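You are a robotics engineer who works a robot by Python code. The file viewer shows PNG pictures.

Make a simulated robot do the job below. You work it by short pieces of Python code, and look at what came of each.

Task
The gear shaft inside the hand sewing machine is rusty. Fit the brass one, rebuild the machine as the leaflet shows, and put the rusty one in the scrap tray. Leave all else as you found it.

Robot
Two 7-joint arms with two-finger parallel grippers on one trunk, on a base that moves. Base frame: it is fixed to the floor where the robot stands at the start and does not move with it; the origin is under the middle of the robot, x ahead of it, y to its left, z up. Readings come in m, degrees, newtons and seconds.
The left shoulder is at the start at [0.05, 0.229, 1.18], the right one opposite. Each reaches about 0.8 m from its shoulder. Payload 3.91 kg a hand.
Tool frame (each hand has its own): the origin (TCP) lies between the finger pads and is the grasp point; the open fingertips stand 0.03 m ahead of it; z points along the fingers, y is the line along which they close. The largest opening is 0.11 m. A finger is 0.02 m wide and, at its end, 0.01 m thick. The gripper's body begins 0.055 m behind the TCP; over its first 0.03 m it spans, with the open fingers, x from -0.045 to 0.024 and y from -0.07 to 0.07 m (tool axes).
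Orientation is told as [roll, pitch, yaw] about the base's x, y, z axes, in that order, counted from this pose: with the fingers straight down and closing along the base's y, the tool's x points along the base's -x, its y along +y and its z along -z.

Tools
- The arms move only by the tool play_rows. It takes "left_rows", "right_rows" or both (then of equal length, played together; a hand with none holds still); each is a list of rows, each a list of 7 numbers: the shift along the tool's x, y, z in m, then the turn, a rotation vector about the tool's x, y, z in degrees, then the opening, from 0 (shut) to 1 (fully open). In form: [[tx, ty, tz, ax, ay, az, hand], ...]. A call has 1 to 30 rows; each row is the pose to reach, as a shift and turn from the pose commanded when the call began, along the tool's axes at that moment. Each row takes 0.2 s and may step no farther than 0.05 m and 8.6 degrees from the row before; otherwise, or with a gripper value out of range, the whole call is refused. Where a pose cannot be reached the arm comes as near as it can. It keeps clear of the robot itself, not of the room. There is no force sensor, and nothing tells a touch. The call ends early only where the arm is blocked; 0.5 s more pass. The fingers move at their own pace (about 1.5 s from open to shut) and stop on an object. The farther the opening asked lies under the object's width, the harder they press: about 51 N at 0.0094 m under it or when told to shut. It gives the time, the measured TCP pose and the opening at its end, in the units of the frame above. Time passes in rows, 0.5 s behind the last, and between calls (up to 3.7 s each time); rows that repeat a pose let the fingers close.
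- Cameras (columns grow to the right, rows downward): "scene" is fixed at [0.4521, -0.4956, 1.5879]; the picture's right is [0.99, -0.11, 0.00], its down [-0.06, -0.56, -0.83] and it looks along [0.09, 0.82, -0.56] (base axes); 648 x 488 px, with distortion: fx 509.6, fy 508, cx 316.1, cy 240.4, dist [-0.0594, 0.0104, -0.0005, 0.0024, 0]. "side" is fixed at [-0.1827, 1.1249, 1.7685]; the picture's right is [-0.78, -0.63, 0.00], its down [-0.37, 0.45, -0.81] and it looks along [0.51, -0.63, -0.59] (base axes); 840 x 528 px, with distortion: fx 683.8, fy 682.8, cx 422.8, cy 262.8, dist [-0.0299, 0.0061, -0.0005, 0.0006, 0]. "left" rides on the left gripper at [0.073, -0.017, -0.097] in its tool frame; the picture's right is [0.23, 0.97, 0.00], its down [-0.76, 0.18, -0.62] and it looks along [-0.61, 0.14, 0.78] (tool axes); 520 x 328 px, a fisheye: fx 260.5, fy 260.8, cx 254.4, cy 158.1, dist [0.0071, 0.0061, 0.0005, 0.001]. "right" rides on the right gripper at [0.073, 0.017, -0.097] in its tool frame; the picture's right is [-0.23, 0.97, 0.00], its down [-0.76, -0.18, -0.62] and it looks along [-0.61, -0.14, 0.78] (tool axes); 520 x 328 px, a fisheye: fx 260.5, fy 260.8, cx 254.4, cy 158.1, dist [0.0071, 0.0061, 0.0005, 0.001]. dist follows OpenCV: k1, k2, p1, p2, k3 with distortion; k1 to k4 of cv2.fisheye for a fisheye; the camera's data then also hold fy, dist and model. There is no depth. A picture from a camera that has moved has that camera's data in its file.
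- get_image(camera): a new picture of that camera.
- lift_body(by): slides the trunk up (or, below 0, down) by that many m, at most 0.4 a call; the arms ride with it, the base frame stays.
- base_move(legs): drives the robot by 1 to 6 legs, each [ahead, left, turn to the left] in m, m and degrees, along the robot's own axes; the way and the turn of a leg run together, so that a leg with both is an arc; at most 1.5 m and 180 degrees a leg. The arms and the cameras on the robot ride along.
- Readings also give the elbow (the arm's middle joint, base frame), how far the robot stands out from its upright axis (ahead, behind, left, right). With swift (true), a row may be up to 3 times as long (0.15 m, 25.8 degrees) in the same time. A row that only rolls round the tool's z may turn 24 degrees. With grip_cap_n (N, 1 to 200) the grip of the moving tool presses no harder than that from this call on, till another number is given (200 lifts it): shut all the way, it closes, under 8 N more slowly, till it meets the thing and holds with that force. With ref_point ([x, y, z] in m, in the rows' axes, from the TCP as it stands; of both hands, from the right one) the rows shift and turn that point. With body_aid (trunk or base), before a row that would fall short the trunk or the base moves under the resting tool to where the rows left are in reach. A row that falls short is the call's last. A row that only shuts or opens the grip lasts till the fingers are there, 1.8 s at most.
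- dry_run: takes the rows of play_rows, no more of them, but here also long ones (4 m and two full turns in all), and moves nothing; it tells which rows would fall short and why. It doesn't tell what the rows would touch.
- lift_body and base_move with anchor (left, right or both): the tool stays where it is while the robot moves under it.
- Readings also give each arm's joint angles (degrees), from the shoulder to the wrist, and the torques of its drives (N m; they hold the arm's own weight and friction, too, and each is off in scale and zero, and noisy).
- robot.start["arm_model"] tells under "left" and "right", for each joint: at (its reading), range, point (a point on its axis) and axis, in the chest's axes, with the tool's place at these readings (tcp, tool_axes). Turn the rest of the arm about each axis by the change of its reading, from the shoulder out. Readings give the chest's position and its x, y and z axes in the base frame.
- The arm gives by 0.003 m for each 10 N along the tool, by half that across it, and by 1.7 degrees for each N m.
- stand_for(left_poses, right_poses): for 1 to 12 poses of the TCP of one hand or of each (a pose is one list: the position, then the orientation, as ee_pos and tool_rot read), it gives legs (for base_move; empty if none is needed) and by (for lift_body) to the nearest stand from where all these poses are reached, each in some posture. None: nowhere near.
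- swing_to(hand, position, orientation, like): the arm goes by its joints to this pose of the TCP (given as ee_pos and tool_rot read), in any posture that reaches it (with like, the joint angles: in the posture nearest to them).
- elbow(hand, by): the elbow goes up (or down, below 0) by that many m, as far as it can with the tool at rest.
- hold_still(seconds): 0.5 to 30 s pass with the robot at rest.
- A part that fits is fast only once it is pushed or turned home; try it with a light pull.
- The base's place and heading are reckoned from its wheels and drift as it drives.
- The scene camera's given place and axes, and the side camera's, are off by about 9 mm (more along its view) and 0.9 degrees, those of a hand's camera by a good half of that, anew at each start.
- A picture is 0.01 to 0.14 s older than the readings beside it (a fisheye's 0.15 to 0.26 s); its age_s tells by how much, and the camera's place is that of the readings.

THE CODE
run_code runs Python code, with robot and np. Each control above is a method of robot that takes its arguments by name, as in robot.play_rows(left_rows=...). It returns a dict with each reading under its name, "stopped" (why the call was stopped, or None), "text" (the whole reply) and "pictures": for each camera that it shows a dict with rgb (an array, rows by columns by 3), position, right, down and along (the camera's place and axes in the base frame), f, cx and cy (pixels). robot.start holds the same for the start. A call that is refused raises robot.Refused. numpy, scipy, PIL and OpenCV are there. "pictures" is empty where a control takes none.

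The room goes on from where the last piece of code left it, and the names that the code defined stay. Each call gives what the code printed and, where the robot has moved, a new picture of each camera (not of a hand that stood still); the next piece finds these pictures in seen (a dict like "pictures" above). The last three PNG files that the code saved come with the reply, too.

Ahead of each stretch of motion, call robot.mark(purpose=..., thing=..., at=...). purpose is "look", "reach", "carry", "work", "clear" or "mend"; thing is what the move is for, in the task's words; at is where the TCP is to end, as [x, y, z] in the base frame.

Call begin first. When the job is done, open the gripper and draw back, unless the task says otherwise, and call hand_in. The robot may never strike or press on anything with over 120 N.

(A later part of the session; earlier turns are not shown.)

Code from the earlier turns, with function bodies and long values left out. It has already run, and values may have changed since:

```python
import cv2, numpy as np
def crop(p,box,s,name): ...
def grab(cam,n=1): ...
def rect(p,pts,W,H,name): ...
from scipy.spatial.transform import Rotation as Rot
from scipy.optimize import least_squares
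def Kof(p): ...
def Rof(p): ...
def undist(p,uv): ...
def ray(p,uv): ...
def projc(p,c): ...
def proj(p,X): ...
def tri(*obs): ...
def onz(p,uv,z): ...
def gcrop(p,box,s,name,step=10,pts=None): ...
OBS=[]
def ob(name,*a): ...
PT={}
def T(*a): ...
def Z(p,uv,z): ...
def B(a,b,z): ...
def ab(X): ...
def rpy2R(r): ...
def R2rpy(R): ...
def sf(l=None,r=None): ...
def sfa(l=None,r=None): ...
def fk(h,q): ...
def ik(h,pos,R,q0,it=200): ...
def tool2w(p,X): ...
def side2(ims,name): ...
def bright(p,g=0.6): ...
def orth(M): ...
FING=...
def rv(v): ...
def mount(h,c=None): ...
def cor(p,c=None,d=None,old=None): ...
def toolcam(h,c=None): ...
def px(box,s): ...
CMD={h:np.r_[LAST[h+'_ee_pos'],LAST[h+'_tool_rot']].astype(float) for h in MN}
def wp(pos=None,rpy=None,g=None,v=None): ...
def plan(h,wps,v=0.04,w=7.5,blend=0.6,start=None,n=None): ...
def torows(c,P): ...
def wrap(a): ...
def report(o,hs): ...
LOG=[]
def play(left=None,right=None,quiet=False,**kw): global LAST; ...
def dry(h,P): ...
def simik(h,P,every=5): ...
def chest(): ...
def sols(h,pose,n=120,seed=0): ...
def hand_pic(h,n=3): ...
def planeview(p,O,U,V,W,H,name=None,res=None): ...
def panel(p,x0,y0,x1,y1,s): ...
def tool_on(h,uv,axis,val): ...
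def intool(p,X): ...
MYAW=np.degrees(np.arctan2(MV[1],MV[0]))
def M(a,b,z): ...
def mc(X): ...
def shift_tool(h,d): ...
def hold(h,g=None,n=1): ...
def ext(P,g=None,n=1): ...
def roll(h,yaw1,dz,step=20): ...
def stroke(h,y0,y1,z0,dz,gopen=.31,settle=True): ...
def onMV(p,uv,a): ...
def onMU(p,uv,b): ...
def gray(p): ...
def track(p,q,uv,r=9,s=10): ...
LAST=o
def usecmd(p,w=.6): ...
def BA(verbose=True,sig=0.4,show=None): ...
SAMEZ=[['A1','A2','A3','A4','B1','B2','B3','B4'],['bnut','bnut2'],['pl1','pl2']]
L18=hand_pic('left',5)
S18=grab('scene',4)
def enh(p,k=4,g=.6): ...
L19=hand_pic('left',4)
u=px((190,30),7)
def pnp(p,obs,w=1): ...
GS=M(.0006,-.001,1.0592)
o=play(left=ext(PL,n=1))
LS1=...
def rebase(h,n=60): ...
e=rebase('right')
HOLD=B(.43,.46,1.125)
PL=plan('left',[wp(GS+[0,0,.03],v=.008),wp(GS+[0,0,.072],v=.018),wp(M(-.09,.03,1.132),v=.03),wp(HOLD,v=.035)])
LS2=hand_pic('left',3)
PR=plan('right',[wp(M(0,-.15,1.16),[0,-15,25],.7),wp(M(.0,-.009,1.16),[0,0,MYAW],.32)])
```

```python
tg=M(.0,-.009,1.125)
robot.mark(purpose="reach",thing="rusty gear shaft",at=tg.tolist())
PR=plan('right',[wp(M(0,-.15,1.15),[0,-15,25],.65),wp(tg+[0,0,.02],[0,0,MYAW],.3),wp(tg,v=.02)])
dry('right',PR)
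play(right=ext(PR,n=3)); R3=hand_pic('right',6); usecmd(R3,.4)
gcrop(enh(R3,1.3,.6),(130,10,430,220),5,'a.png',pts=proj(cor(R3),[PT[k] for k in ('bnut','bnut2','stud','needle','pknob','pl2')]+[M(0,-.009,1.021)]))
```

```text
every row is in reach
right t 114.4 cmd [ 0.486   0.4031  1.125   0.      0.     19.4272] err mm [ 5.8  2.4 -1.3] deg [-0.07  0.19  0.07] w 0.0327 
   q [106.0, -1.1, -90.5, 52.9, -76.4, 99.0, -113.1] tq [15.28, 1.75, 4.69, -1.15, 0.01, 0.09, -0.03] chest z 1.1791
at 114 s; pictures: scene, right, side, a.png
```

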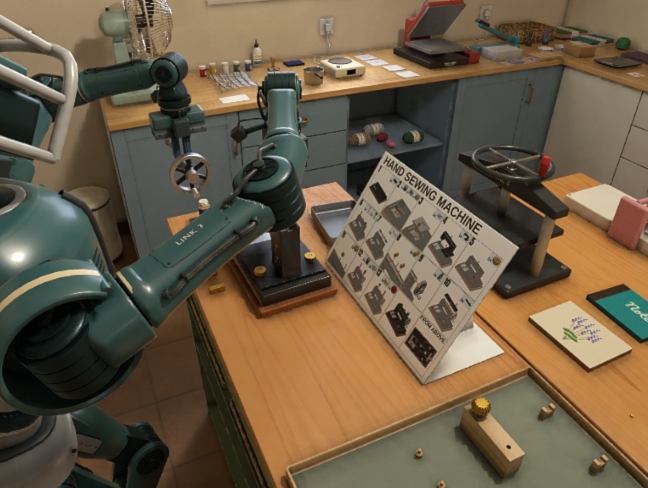

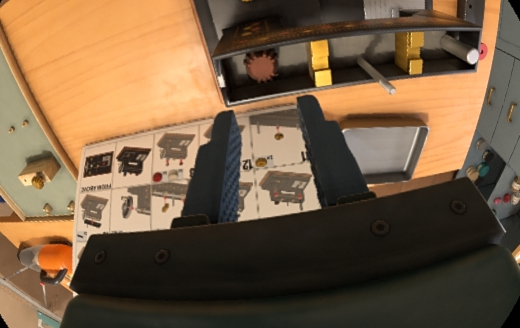

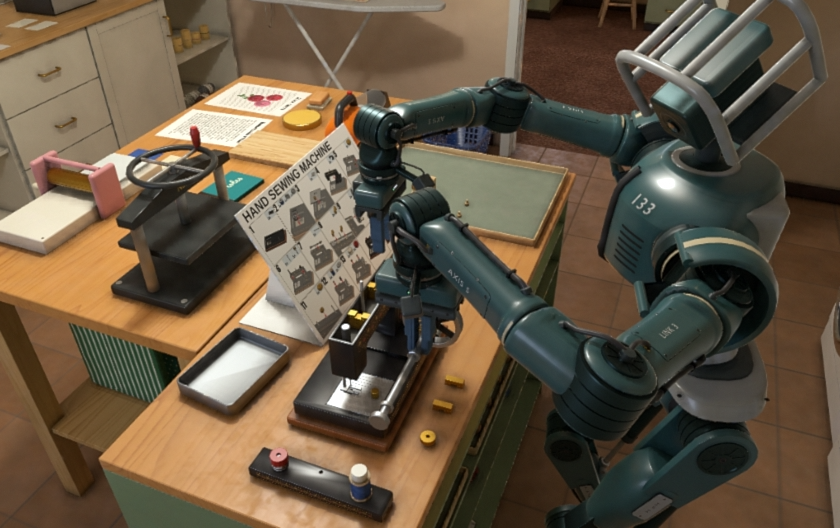

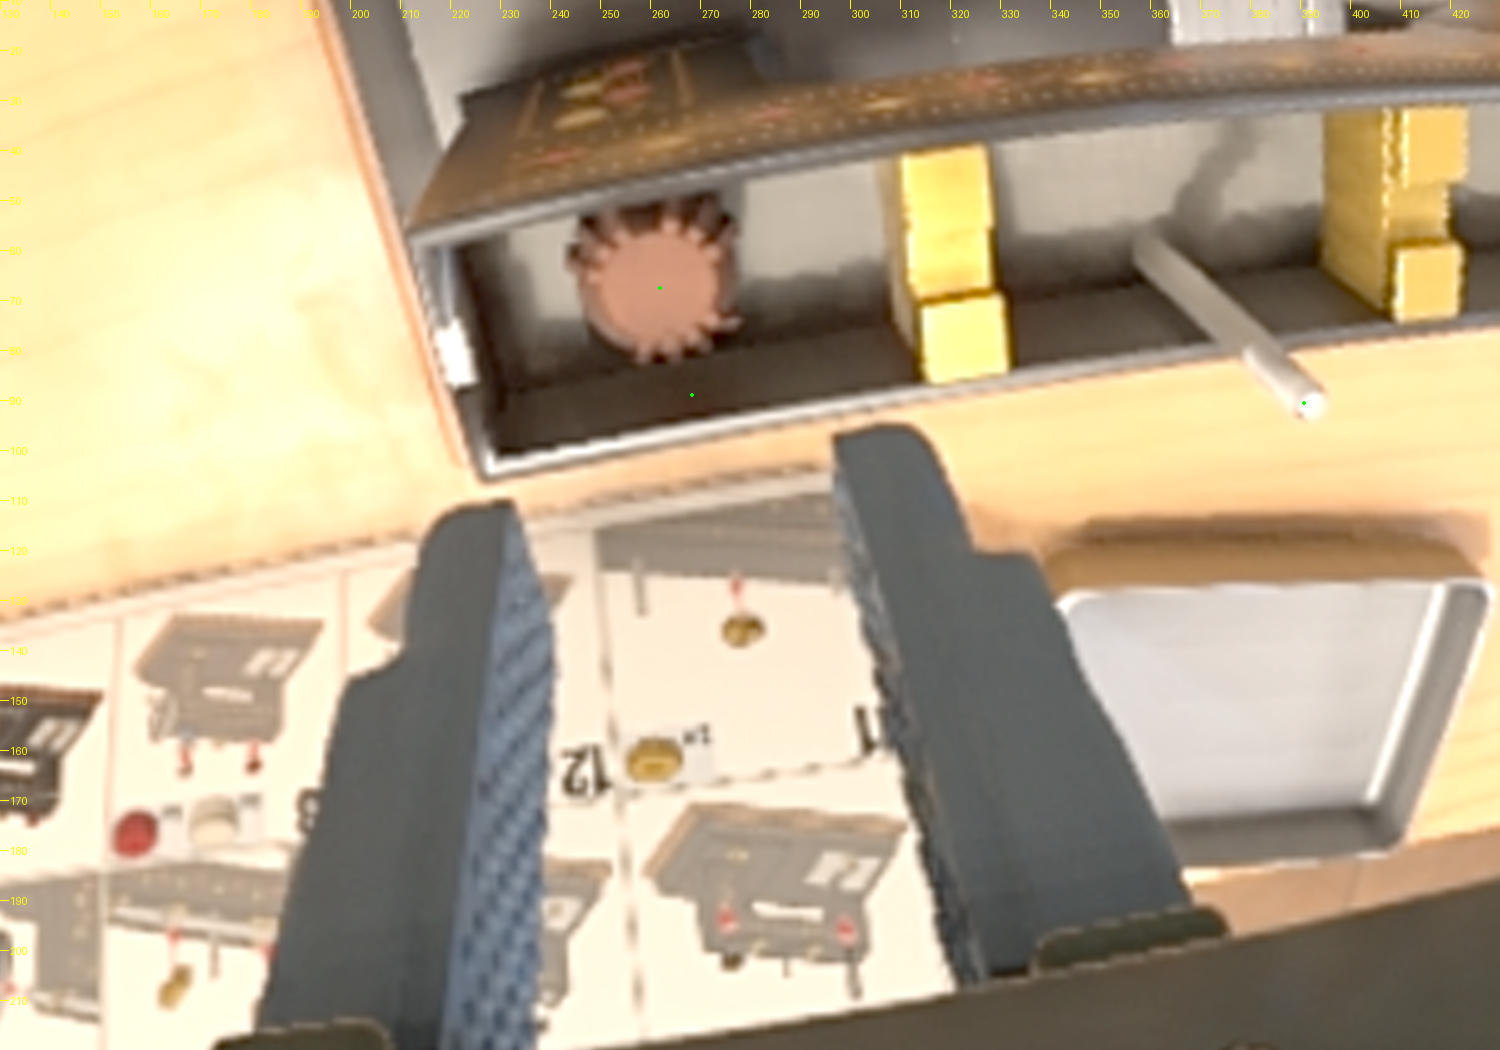

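```python
u18=px((170,0),6); u19=px((170,0),7); u3=px((130,10),5)
ob('lbA',(L18,u18(405,195)),(L19,u19(457,345)),(R3,u3(985,143)))
ob('lbB',(L18,u18(388,298)),(L19,u19(430,494)),(R3,u3(900,153)))
ob('lbC',(L18,u18(688,362)),(L19,u19(872,579)),(R3,u3(928,384)))
ob('lbD',(L18,u18(712,265)),(L19,u19(910,440)),(R3,u3(1010,372)))
ob('bnut',(L19,u19(135,438))); ob('bnut2',(L19,u19(960,608))); ob('stud',(L19,u19(1099,68)),(R3,u3(1308,404)))
R3['sig']=.003; L19['sig']=.0012
FING['right']+=[((.0097,-.01635,.03),u3(513,499)),((.0097,.01635,.03),u3(833,436))]
SAMEZ.append(['lbA','lbB','lbC','lbD'])
BA(show=['lbA','lbB','lbC','lbD','stud'])
print('R3 true',mc(R3['tcp']+R3['d'][:3]),'cmd',mc(CMD['right'][:3]),'read',mc(np.array(LAST['right_ee_pos'])))
gcrop(enh(R3,1.3,.6),(235,40,290,95),16,'a.png',step=5)
gcrop(enh(R3,1.0,.7),(380,10,500,110),9,'b.png',pts=proj(cor(R3),[PT[k] for k in ('stud','needle')]))
for z in (1.019,1.021,1.023): print(mc(Z(R3,u3(657,288),z)))
```

```text
lbA [-0.0182  0.0405  1.0377] [[0.2, 0.3], [0.1, -0.3], [-0.1, -0.2]]
lbB [-0.018   0.0284  1.0377] [[-0.3, 0.0], [-0.1, -0.4], [-0.2, 0.6]]
lbC [0.0173 0.0287 1.0376] [[-0.0, -0.1], [-0.2, 0.5], [0.6, 0.1]]
lbD [0.0169 0.0408 1.0377] [[0.2, -0.2], [0.1, 0.2], [-0.1, -0.4]]
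stud [0.0121 0.0737 1.0709] [[0.0, 0.1], [-0.2, -0.1], [0.1, -0.2], [-0.2, -0.1], [0.1, -0.1], [-0.1, -0.0], [-0.1, 0.0], [0.0, -0.0]]
left [ 2.84  0.85 -1.05] [-0.21  0.11  0.23] fing [[0.2, -0.4], [-0.2, 0.9], [0.0, 0.4], [-0.3, -0.6], [0.7, 0.4], [-0.6, -0.1]]
right [-2.69 -8.61  5.31] [-0.09 -0.19 -0.5 ] fing [[-0.5, -0.4], [0.4, 0.4], [-0.0, 0.2], [0.1, 1.5], [0.8, -1.0], [-1.8, -0.4]]
left d [ 0.25 -0.04  0.22 -0.02 -0.05  0.  ] vs cmd [-0.1  0.4  0.3] [ 0.09 -0.1  -0.09]
left d [-0.31  0.45 -0.23 -0.02  0.05 -0.02] vs cmd [-0.5  0.8  0.7] [-0.06  0.04 -0.03]
left d [ 0.11 -0.76 -0.1   0.03  0.05 -0.05] vs cmd [ 0.3 -0.9 -0. ] [ 0.13  0.13 -0.02]
left d [-0.49  0.51 -0.59  0.08 -0.1  -0.13] vs cmd [-1.4  1.4 -1.2] [ 0.11 -0.18 -0.1 ]
right d [ 1.13  1.1  -2.25 -0.01 -0.01  0.08] vs cmd [ 4.6  2.5 -3. ] [-0.05  0.1   0.12]
R3 true [ 0.0052 -0.0081  1.122 ] cmd [ 0.    -0.009  1.125] read [ 0.0063 -0.0087  1.1237]
[ 0.0011 -0.0088  1.019 ]
[ 0.0005 -0.0087  1.021 ]
[-0.0002 -0.0086  1.023 ]
at 114 s; pictures: a.png, b.png
```

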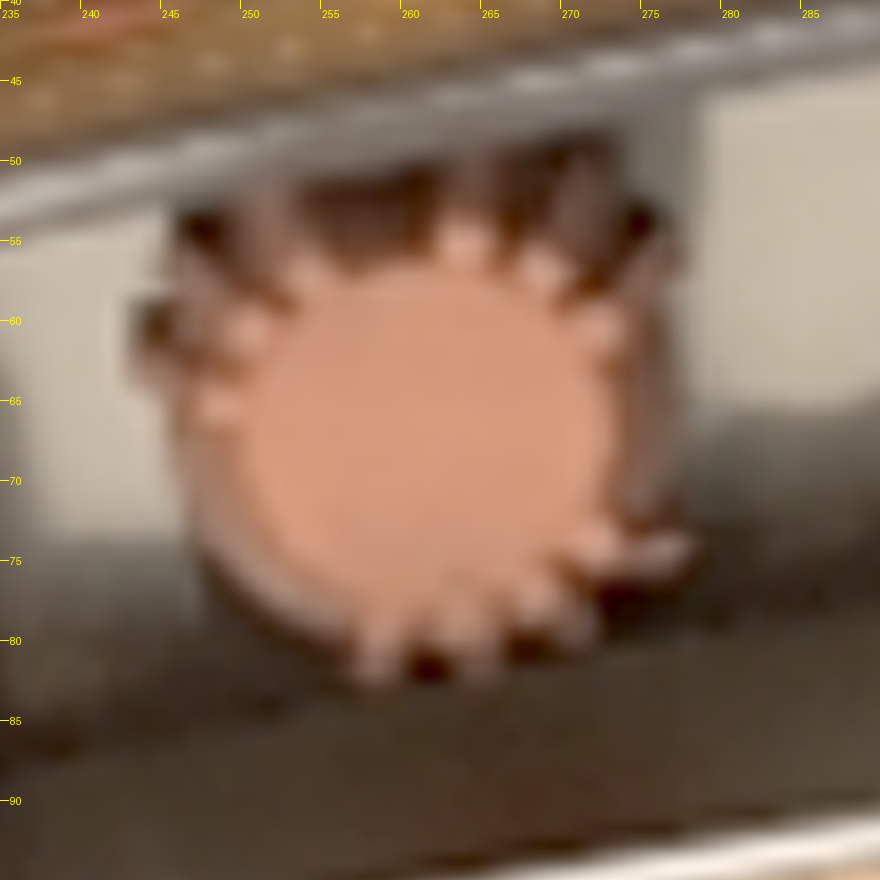

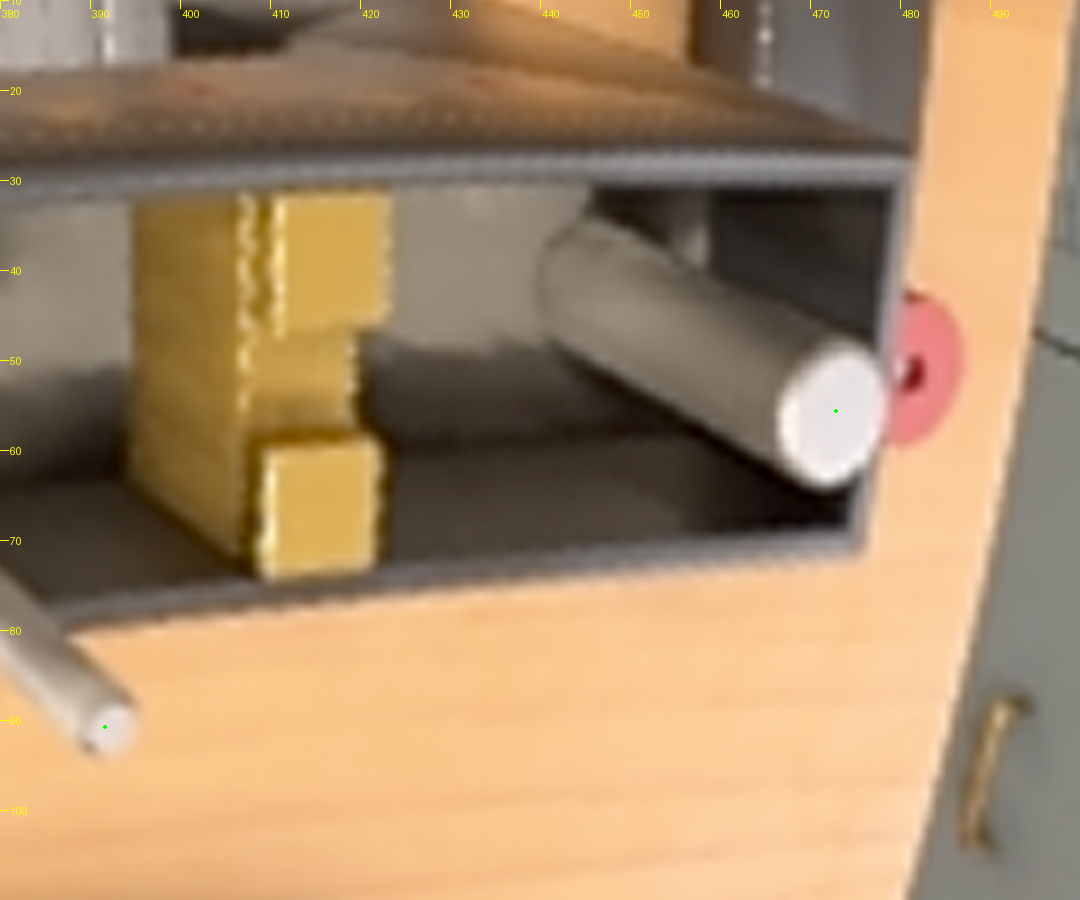

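```python
def truepose(p): return np.r_[p['tcp']+p['d'][:3],R2rpy(rv(p['d'][3:])@p['Rt'])]
CMD['right']=truepose(R3); print(CMD['right'])
print('floor',onMV(R3,u3(1142,243),.012),onMV(R3,u3(700,345),.0175),'endwall',mc(Z(R3,u3(497,455),1.0375)),mc(Z(R3,u3(484,482),1.0375)),'far wall',mc(Z(R3,u3(700,413),1.0375)))
GR_=M(-.0003,-.0087,1.041)
robot.mark(purpose="reach",thing="rusty gear shaft",at=GR_.tolist())
PR=plan('right',[wp(GR_+[0,0,.034],[0,0,MYAW],.31)],v=.018)
play(right=ext(PR,n=3)); R4=hand_pic('right',5); usecmd(R4,.7)
w=LAST['right_gripper_width']/2
pp=[tool2w(R4,(sx*.01,sy*ww,.0515))[0] for sx in (1,-1) for sy in (1,-1) for ww in (w,w+.01)]+[tool2w(R4,(0,0,.0515))[0]]
gcrop(enh(R4,1.3,.6),(190,30,450,160),6,'a.png',pts=proj(cor(R4),pp+[PT[k] for k in ('lbA','lbB','lbC','lbD','stud')]))
```

```text
[ 0.4906  0.4056  1.122  -0.0141  0.1118 19.5489]
floor [0.012  0.0743 1.0046] [ 0.0175 -0.0044  1.005 ] endwall [ 0.0154 -0.0368  1.0375] [ 0.0193 -0.0399  1.0375] far wall [ 0.0153 -0.0058  1.0375]
right t 116.1 cmd [ 0.4856  0.4033  1.075   0.      0.     19.4272] err mm [-0.8 -2.   0.9] deg [-0.03  0.09 -0.23] w 0.0339 
   q [102.3, 1.7, -93.7, 60.5, -77.5, 93.3, -109.0] tq [14.88, 0.37, 4.88, -1.65, 0.07, 0.07, 0.01] chest z 1.1813
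at 116 s; pictures: scene, right, side, a.png
```

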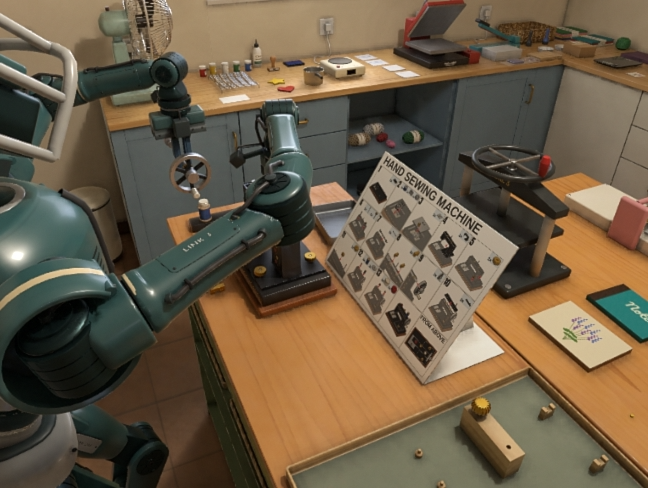

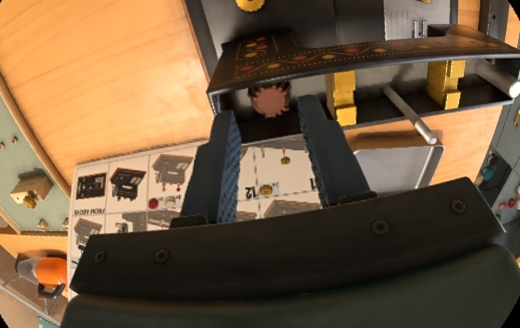

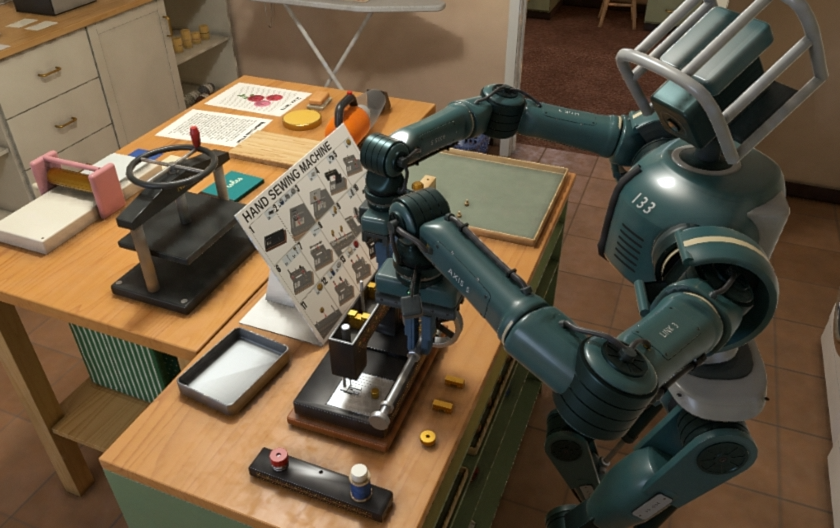

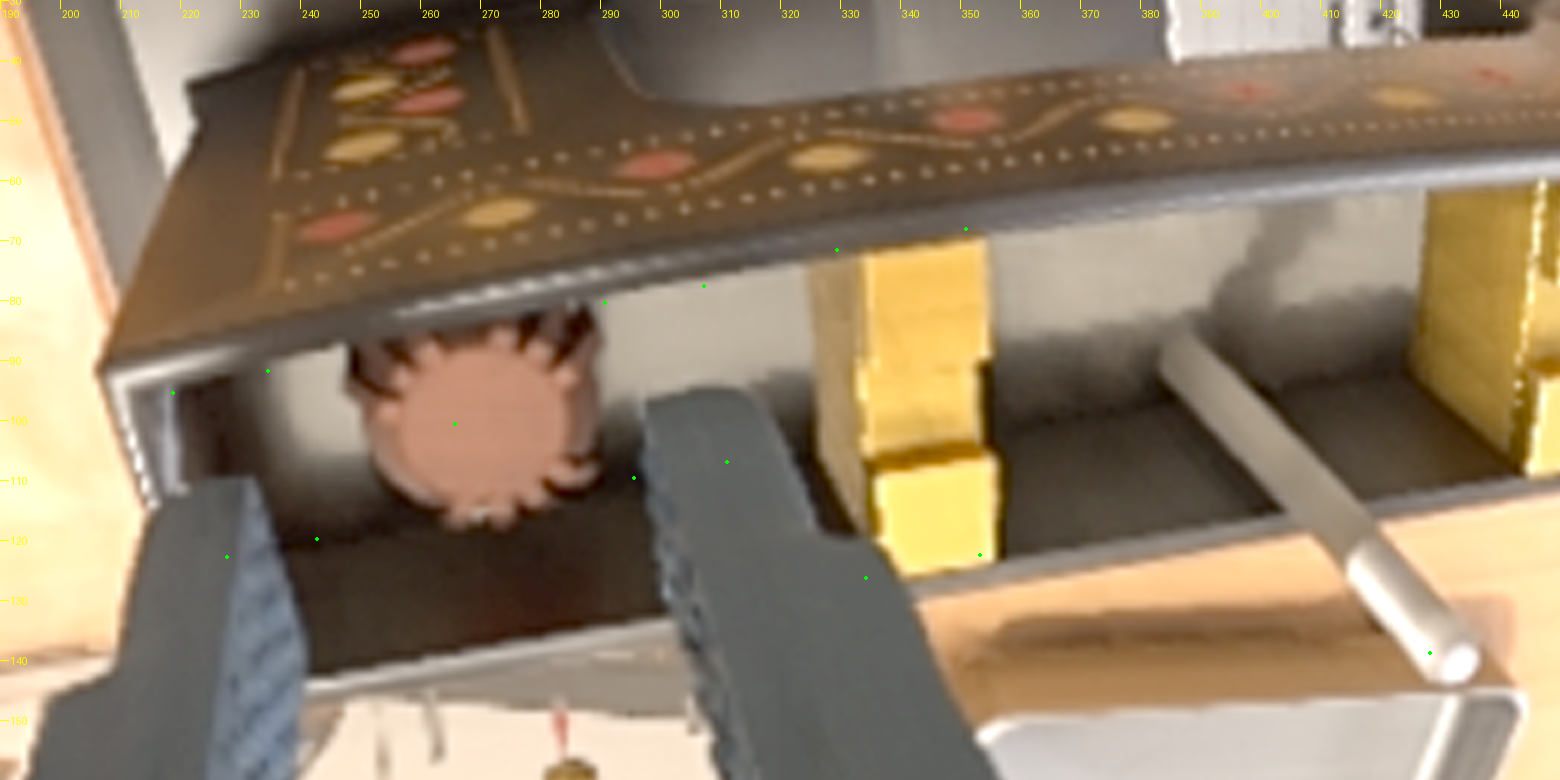

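```python
u4=px((190,30),6)
ob('lbA',(R4,u4(987,236))); ob('lbB',(R4,u4(863,254))); ob('lbC',(R4,u4(887,578))); ob('lbD',(R4,u4(999,562))); ob('stud',(R4,u4(1459,662)))
ob('rusty',(R4,u4(482,426)),(R3,(261.5,67.6)))
R4['sig']=.003
gcrop(enh(R4,1.3,.6),(240,75,300,125),16,'a.png',step=5)
BA(show=['lbA','lbB','lbC','lbD','stud','rusty'])
print('R4 true',mc(truepose(R4)[:3]),'cmd',mc(CMD['right'][:3]),'read',mc(np.array(LAST['right_ee_pos'])))
for z in (.050,.0515,.053): print(tool_on('right',u4(482,426),2,z))
print('endwall',mc(Z(R4,u4(125,392),1.0375)),mc(Z(R4,u4(165,490),1.0375)),mc(Z(R4,u4(98,370),1.0375)))
```

```text
lbA [-0.0181  0.0402  1.0365] [[0.2, 0.4], [0.1, -0.2], [-0.4, -0.0], [0.3, -0.3]]
lbB [-0.0179  0.0281  1.0365] [[-0.3, -0.0], [-0.1, -0.5], [-0.2, 0.7], [-0.1, 0.0]]
lbC [0.0176 0.0284 1.0364] [[-0.1, -0.2], [-0.3, 0.3], [0.5, -0.1], [-0.0, 0.5]]
lbD [0.0173 0.0406 1.0365] [[0.3, -0.1], [0.2, 0.3], [-0.3, -0.5], [0.2, -0.3]]
rusty [ 0.0005 -0.0093  1.0203] [[-0.0, 0.0], [0.0, -0.0]]
stud [0.012  0.0737 1.071 ] [[0.0, 0.1], [-0.2, -0.1], [0.1, -0.2], [-0.1, -0.1], [0.1, -0.1], [-0.1, -0.0], [-0.1, -0.0], [0.3, 0.0], [-0.3, 0.1]]
left [ 2.84  0.85 -1.04] [-0.21  0.1   0.23] fing [[0.2, -0.4], [-0.2, 0.9], [0.0, 0.4], [-0.3, -0.6], [0.6, 0.4], [-0.6, -0.1]]
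right [-2.69 -8.62  5.28] [-0.09 -0.18 -0.5 ] fing [[-0.4, -0.4], [0.4, 0.4], [-0.0, 0.2], [0.1, 1.5], [0.8, -1.0], [-1.7, -0.4]]
left d [-0.33  0.48 -0.24 -0.02  0.05 -0.02] vs cmd [-0.6  0.8  0.6] [-0.06  0.03 -0.03]
left d [ 0.1  -0.77 -0.08  0.04  0.05 -0.05] vs cmd [ 0.3 -0.9  0. ] [ 0.14  0.13 -0.02]
left d [-0.45  0.59 -0.77  0.06 -0.11 -0.13] vs cmd [-1.3  1.5 -1.4] [ 0.09 -0.18 -0.1 ]
right d [ 0.78  0.32 -1.19 -0.02 -0.01  0.08] vs cmd [ 4.3  1.8 -2. ] [-0.06  0.11  0.13]
right d [-0.01 -2.75 -0.75 -0.    0.01 -0.01] vs cmd [-0.3 -3.3 -0.5] [-0.01  0.04 -0.08]
R4 true [-0.0017 -0.0118  1.0745] cmd [-0.0003 -0.0087  1.075 ] read [-0.0017 -0.0103  1.0759]
[-0.      0.0027  0.05  ]
[-0.0008  0.0026  0.0515]
[-0.0015  0.0025  0.053 ]
endwall [-0.0189 -0.0394  1.0375] [-0.0083 -0.0388  1.0375] [-0.0217 -0.0411  1.0375]
at 116 s; pictures: a.png
```

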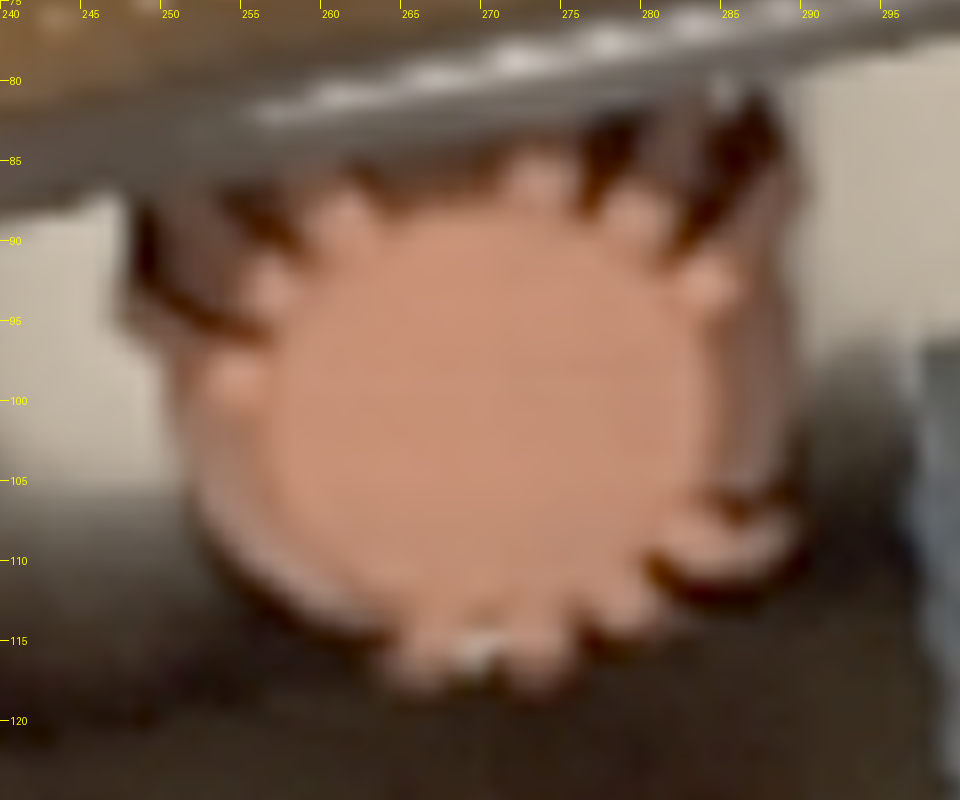

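```python
CMD['right']=truepose(R4)
GR_=M(-.0003,-.0092,1.0415)
robot.mark(purpose="reach",thing="rusty gear shaft",at=GR_.tolist())
PR=plan('right',[wp(GR_+[0,0,.029],[0,0,MYAW],.29),wp(GR_+[0,0,.014])],v=.007,blend=0)
play(right=ext(PR,n=3)); R5=hand_pic('right',5); usecmd(R5,.7)
def carry_obs(p,q,names,r=6,s=6):
    out=[]
    for n in names:
        uv0=[uv for m,pp,uv in OBS if m==n and pp is p]
        uv0=uv0[0] if uv0 else proj(cor(p),PT[n])[0]
        a=proj(cor(p),PT[n])[0]; b=proj(cor(q),PT[n])[0]
        # warp p's patch to q's view through the horizontal plane of the point
        R_=r+s; gx,gy=np.meshgrid(np.arange(-R_,R_+1),np.arange(-R_,R_+1)); g=np.c_[gx.ravel(),gy.ravel()]+b
        cq=cor(q); d=(Rof(cq)@undist(cq,g).T).T; X=cq['position']+d*((PT[n][2]-cq['position'][2])/d[:,2])[:,None]
        m=(proj(cor(p),X)+(uv0-a)).reshape(2*R_+1,2*R_+1,2).astype(np.float32)
        t=cv2.remap(gray(p),m[...,0],m[...,1],cv2.INTER_CUBIC)[s:-s,s:-s]
        w=cv2.getRectSubPix(gray(q),(2*R_+1,2*R_+1),tuple(map(float,b)))
        mm=cv2.matchTemplate(w,np.ascontiguousarray(t),cv2.TM_CCOEFF_NORMED); j,i=np.unravel_index(mm.argmax(),mm.shape)
        sub=lambda l,c,rr: 0.5*(l-rr)/(l-2*c+rr) if (l-2*c+rr)<0 else 0
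        dx=sub(*mm[j,i-1:i+2]) if 0<i<2*s else 0; dy=sub(*mm[j-1:j+2,i]) if 0<j<2*s else 0
        uv=b+[i-s+dx,j-s+dy]; print(n,np.round(uv,1),np.round(uv-b,1),round(float(mm.max()),2))
        if mm.max()>.8: out.append((n,uv))
    return out
oo=carry_obs(R4,R5,['lbA','lbB','lbD','stud'])+carry_obs(R4,R5,['rusty'],r=16)
pnp(R5,oo); print(mc(truepose(R5)[:3]),intool(R5,PT['rusty']))
w=LAST['right_gripper_width']/2
pp=[tool2w(dict(tcp=truepose(R5)[:3],Rt=rpy2R(truepose(R5)[3:])),(sx*.01,sy*ww,.0345))[0] for sx in (1,-1) for sy in (1,-1) for ww in (w,w+.01)]
gcrop(enh(R5,1.3,.6),(190,60,400,180),7,'a.png',pts=proj(cor(R5),pp+[PT[k] for k in ('lbA','lbB','lbC','lbD','stud','rusty')]))
```

```text
right t 117.4 cmd [ 0.4858  0.4028  1.0555  0.      0.     19.4272] err mm [0.  0.6 3.2] deg [ 0.25  0.19 -0.23] w 0.0314 
   q [100.6, 1.4, -94.5, 60.5, -78.6, 91.3, -108.9] tq [15.03, 1.5, 4.99, -1.2, 0.02, 0.02, 0.0] chest z 1.1813
lbA [359.4  79. ] [-2.2 -0.9] 0.99
lbB [335.8  82.6] [-2.1 -1.1] 0.98
lbD [360.3 136.8] [-1.8 -2.3] 0.82
stud [440.6 155. ] [-6. -6.] 0.42
rusty [265.2 113.6] [-1.5 -0.4] 0.89
res [-0.1 -0.3 -0.1  0.  -0.   0.8  0.3 -0.5] vs cmd [-0.3  0.7  2.4] [ 0.23  0.08 -0.2 ]
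[-0.0003 -0.0085  1.0579] [-0.0008 -0.001   0.0376]
at 117 s; pictures: scene, right, side, a.png
```

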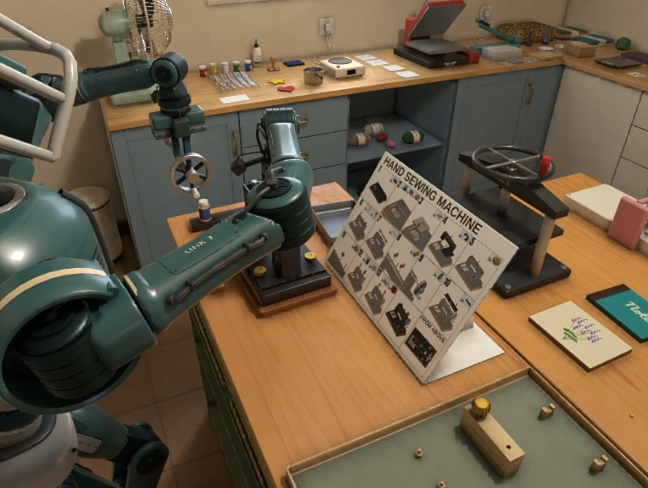

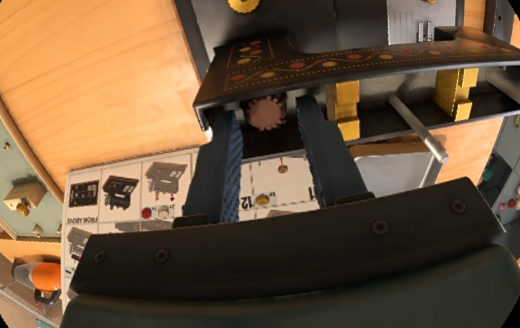

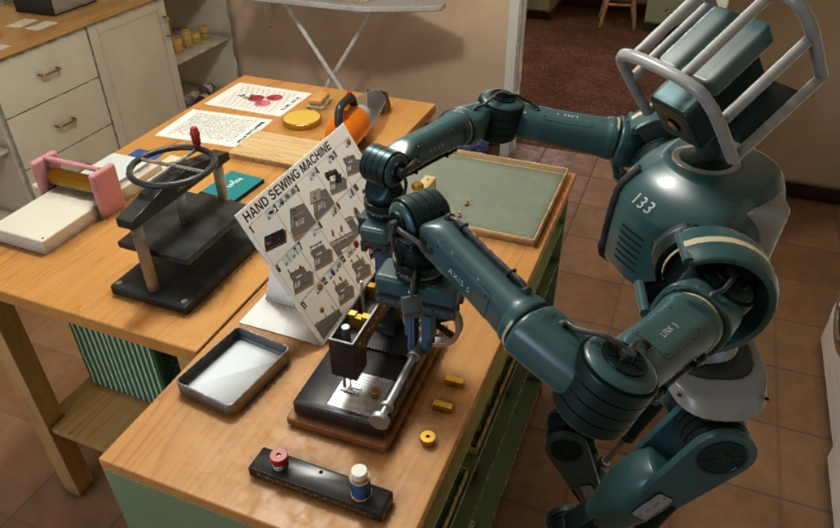

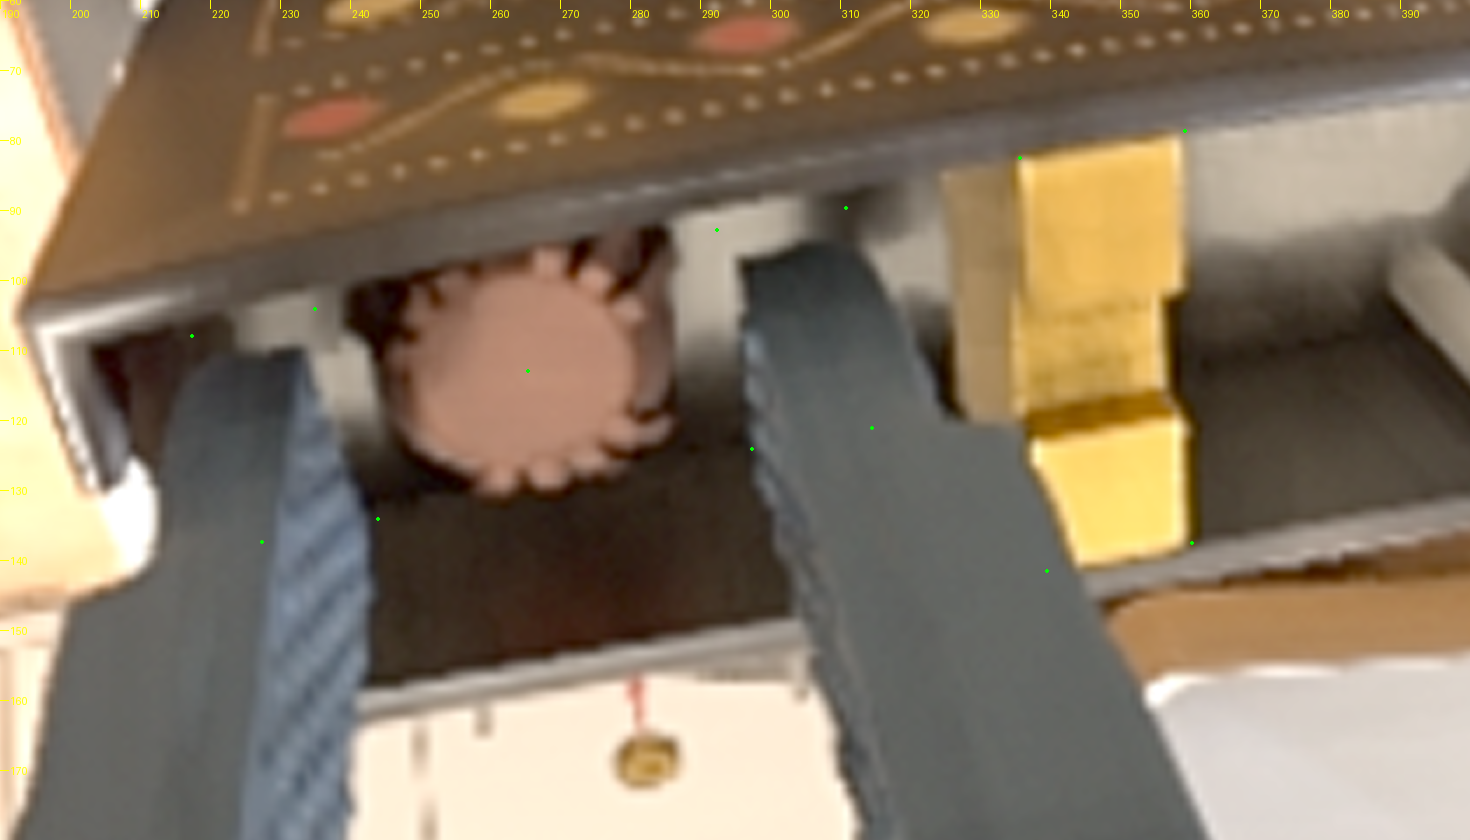

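```python
tg=shift_tool('right',[0,-.0007,.0158])
PR=plan('right',[wp(shift_tool('right',[0,-.0007,.003])),wp(tg)],v=.006,blend=0)
play(right=ext(PR,n=3)); R6=hand_pic('right',5); usecmd(R6,.3)
oo=carry_obs(R5,R6,['lbA','lbB','lbD'])+carry_obs(R5,R6,['rusty'],r=14)
pnp(R6,oo); print(mc(truepose(R6)[:3]),intool(R6,PT['rusty']))
gcrop(enh(R6,1.3,.6),(190,60,400,180),7,'a.png',pts=proj(cor(R6),[PT[k] for k in ('lbA','lbB','lbC','lbD','stud','rusty')]))
```

```text
right t 118.7 cmd [ 0.486   0.4022  1.0397  0.      0.     19.4272] err mm [-1.4  0.7  2.5] deg [ 0.38  0.13 -0.23] w 0.0314 
   q [99.1, 1.8, -95.2, 61.5, -79.5, 89.7, -108.4] tq [15.19, 0.37, 5.08, -0.9, 0.06, 0.06, 0.01] chest z 1.1813
lbA [372.5  93.7] [-0.9 -0.8] 0.96
lbB [346.9  97.7] [-0.6 -1.2] 0.97
lbD [370.4 156. ] [-0.9 -0.9] 0.95
rusty [267.7 128.9] [-0.5 -0.7] 0.93
res [ 0.  -0.1 -0.2  0.3  0.2 -0.  -0.  -0.2] vs cmd [-0.8  0.8  2.3] [ 0.29  0.12 -0.13]
[-0.0008 -0.0089  1.042 ] [-0.0013 -0.0005  0.0217]
at 119 s; pictures: scene, right, side, a.png
```

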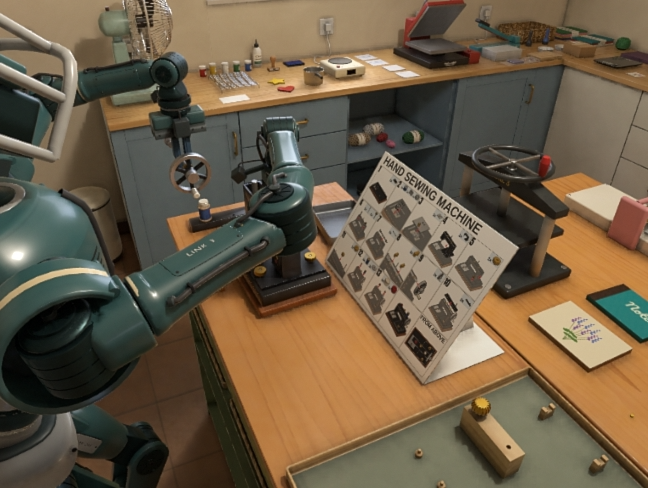

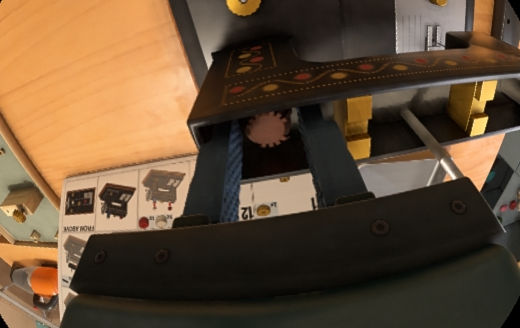

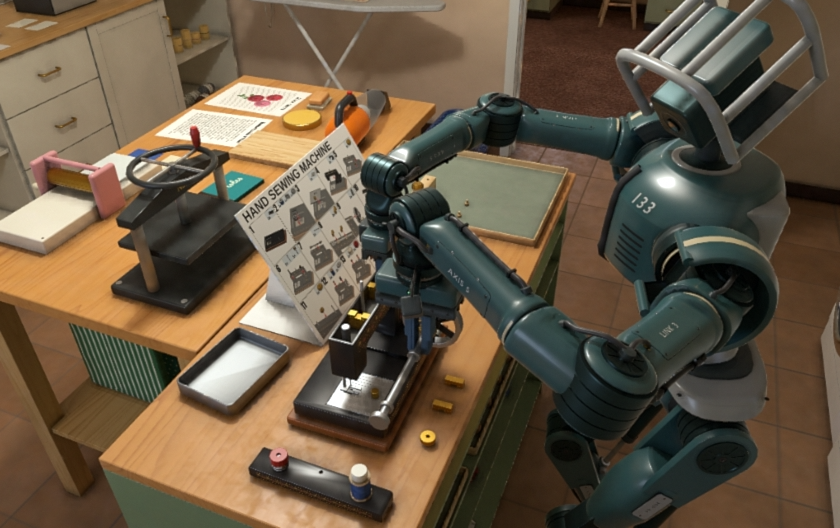

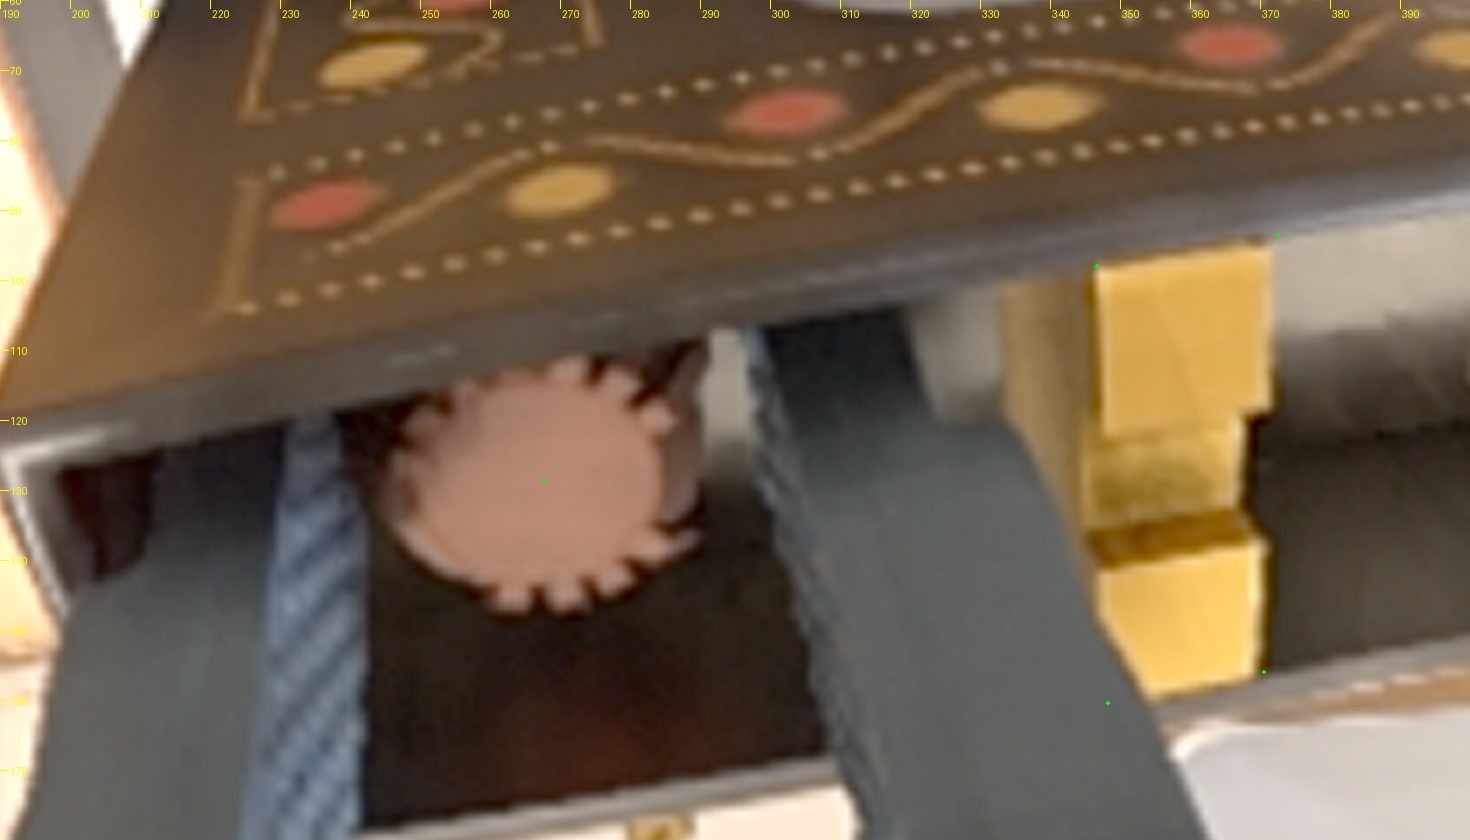

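```python
PR=plan('right',[wp(shift_tool('right',[0,-.0002,.0015]))],blend=0)
play(right=ext(PR,0,2),grip_cap_n=45); RUG=CMD['right'].copy()
R7=hand_pic('right',5); usecmd(R7,.3)
oo=carry_obs(R6,R7,['lbA','lbB','lbD'])+carry_obs(R6,R7,['rusty'],r=12); pnp(R7,oo); print(mc(truepose(R7)[:3]),intool(R7,PT['rusty']))
robot.mark(purpose="carry",thing="rusty gear shaft",at=(RUG[:3]+[0,0,.015]).tolist())
play(right=ext(plan('right',[wp(RUG[:3]+[0,0,.015])],v=.004,blend=0),n=3)); R8=hand_pic('right',5); usecmd(R8,.3)
oo=carry_obs(R6,R8,['lbA','lbB','lbD']); pnp(R8,oo); print(mc(truepose(R8)[:3]))
side2([gcrop(enh(R7,1.3,.6),(210,60,330,170),6,None),gcrop(enh(R8,1.3,.6),(210,60,330,170),6,None)],'a.png')
```

```text
right t 119.6 cmd [ 0.4861  0.402   1.0382  0.      0.     19.4272] err mm [-1.8  0.3  3.9] deg [ 0.28  0.1  -0.23] w 0.0289 
   q [99.1, 1.8, -95.3, 61.7, -79.5, 89.7, -108.3] tq [13.58, 0.28, 4.42, -1.13, -0.03, -0.04, -0.01] chest z 1.1813
lbA [373.7  94.5] [-1.  -1.2] 0.99
lbB [347.7  99.2] [-1.1 -0.8] 0.99
lbD [371.6 156.9] [-0.7 -1.1] 0.99
rusty [269.2 129.2] [ 0.1 -1.2] 0.97
res [-0.1  0.2  0.3 -0.2 -0.1 -0.2 -0.2  0.2] vs cmd [-1.4  0.2  4. ] [ 0.15  0.07 -0.18]
[-0.0015 -0.0095  1.0422] [-0.002   0.0001  0.0219]
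right t 121.1 cmd [ 0.4861  0.402   1.0532  0.      0.     19.4272] err mm [-1.1  1.7  3.9] deg [ 0.47  0.17 -0.23] w 0.0289 
   q [100.4, 1.8, -94.4, 61.1, -78.8, 91.1, -108.6] tq [14.61, 0.6, 5.09, -1.52, -0.12, -0.01, -0.06] chest z 1.1813
lbA [363.1  80.7] [ 2.1 -0. ] 0.97
lbB [339.   85.1] [1.8 0.4] 0.97
lbD [363.6 139.8] [ 2.  -0.1] 0.99
res [-0.1  0.1  0.3 -0.3 -0.2  0.2] vs cmd [-0.6  0.2  2.6] [ 0.33  0.11 -0.24]
[-0.0008 -0.0097  1.0558]
at 121 s; pictures: scene, right, side, a.png
```

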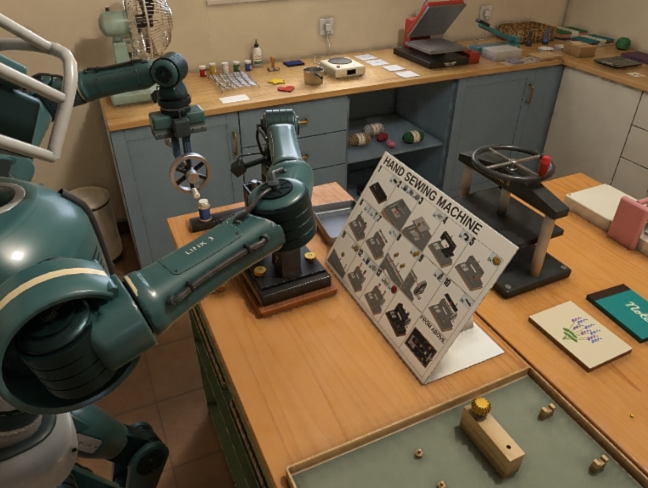

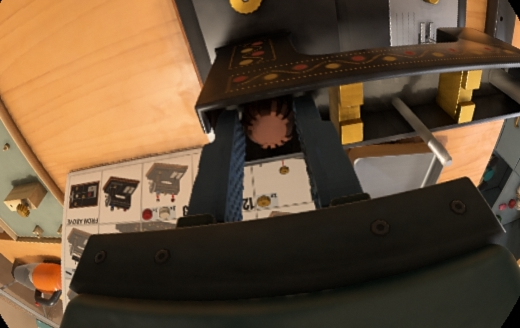

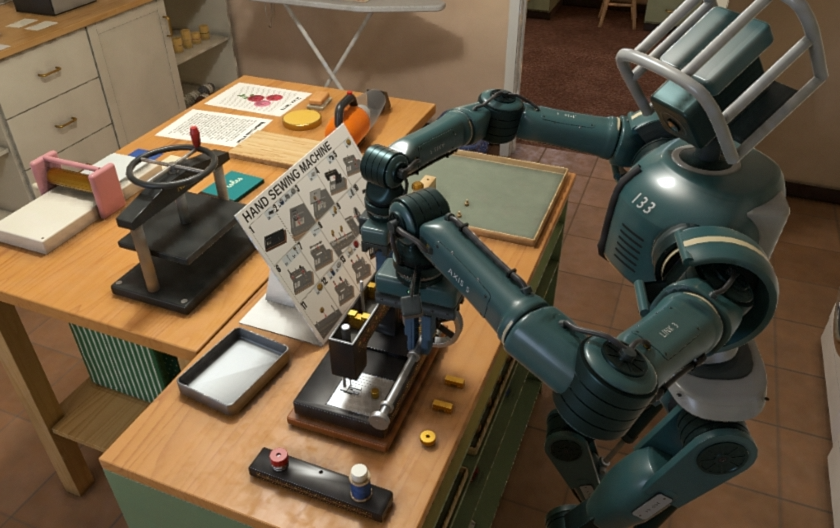

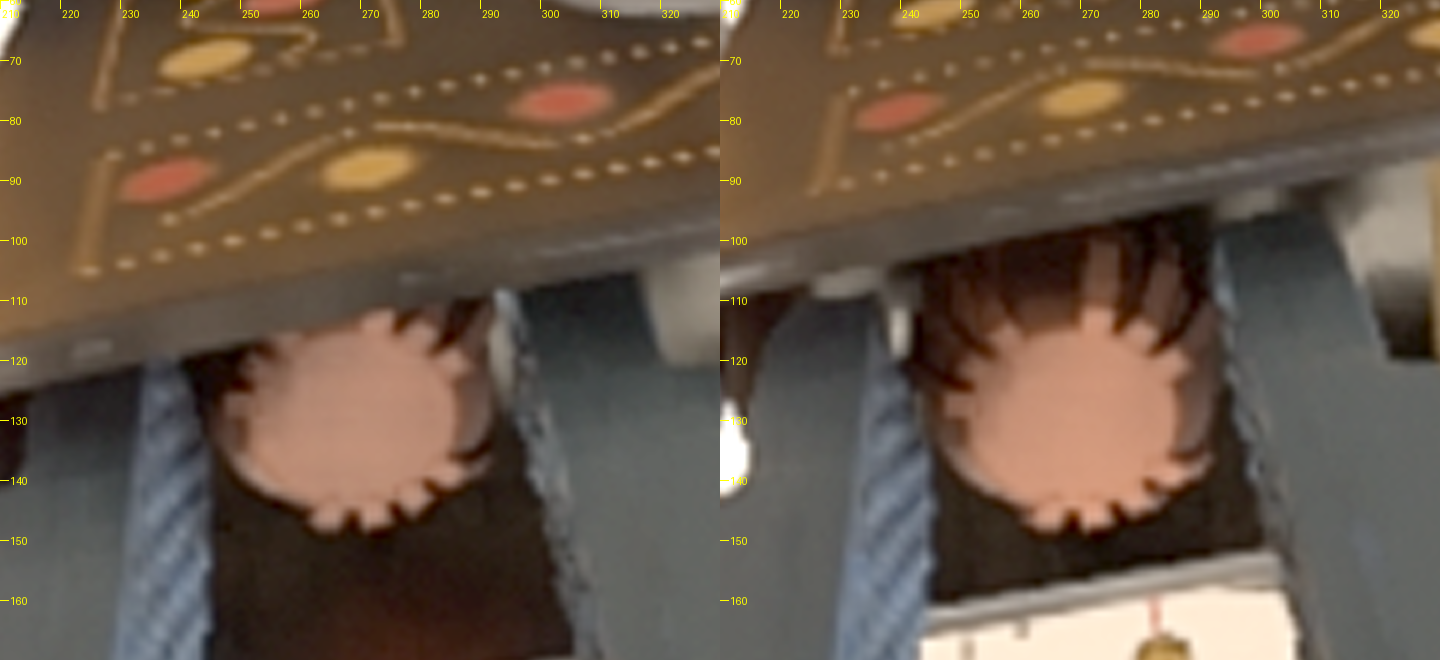

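```python
robot.mark(purpose="carry",thing="rusty gear shaft",at=(RUG[:3]+[0,0,.062]).tolist())
play(right=ext(plan('right',[wp(RUG[:3]+[0,0,.062])],v=.011,blend=.3),n=3)); R9=hand_pic('right',8); usecmd(R9,.1)
oo=carry_obs(R4,R9,['lbA','lbB','lbC','lbD','stud']); pnp(R9,oo); print(mc(truepose(R9)[:3]))
ax=[M(0,-.0093,z) for z in np.arange(.995,1.085,.01)]
side2([gcrop(enh(R9,1.6,.55),(225,50,315,155),8,None),gcrop(enh(R9,1.6,.55),(225,50,315,155),8,None,pts=proj(cor(R9),ax))],'a.png')
```

```text
right t 122.8 cmd [ 0.4861  0.402   1.1002  0.      0.     19.4272] err mm [-0.8  0.6  3.4] deg [ 0.25  0.19 -0.23] w 0.0289 
   q [104.5, 0.6, -92.0, 57.7, -76.6, 95.8, -110.2] tq [14.81, 0.95, 4.7, -1.51, -0.01, 0.01, -0.03] chest z 1.1813
lbA [329.3  54.1] [-6.   1.1] 0.94
lbB [318.2  55.6] [ 1.1 -0.5] 0.98
lbC [322.7 102. ] [-0.3 -2.4] 0.71
lbD [340.6 101.1] [ 0.9 -0.2] 0.98
stud [406.5 112.5] [1.1 0.8] 0.41
res [ 4.3 -0.6 -2.3  1.  -2.1 -0.5] vs cmd [-2.2 -0.   7.1] [ 0.2   0.37 -0.57]
[-0.0024 -0.0094  1.1073]
at 123 s; pictures: scene, right, side, a.png
```

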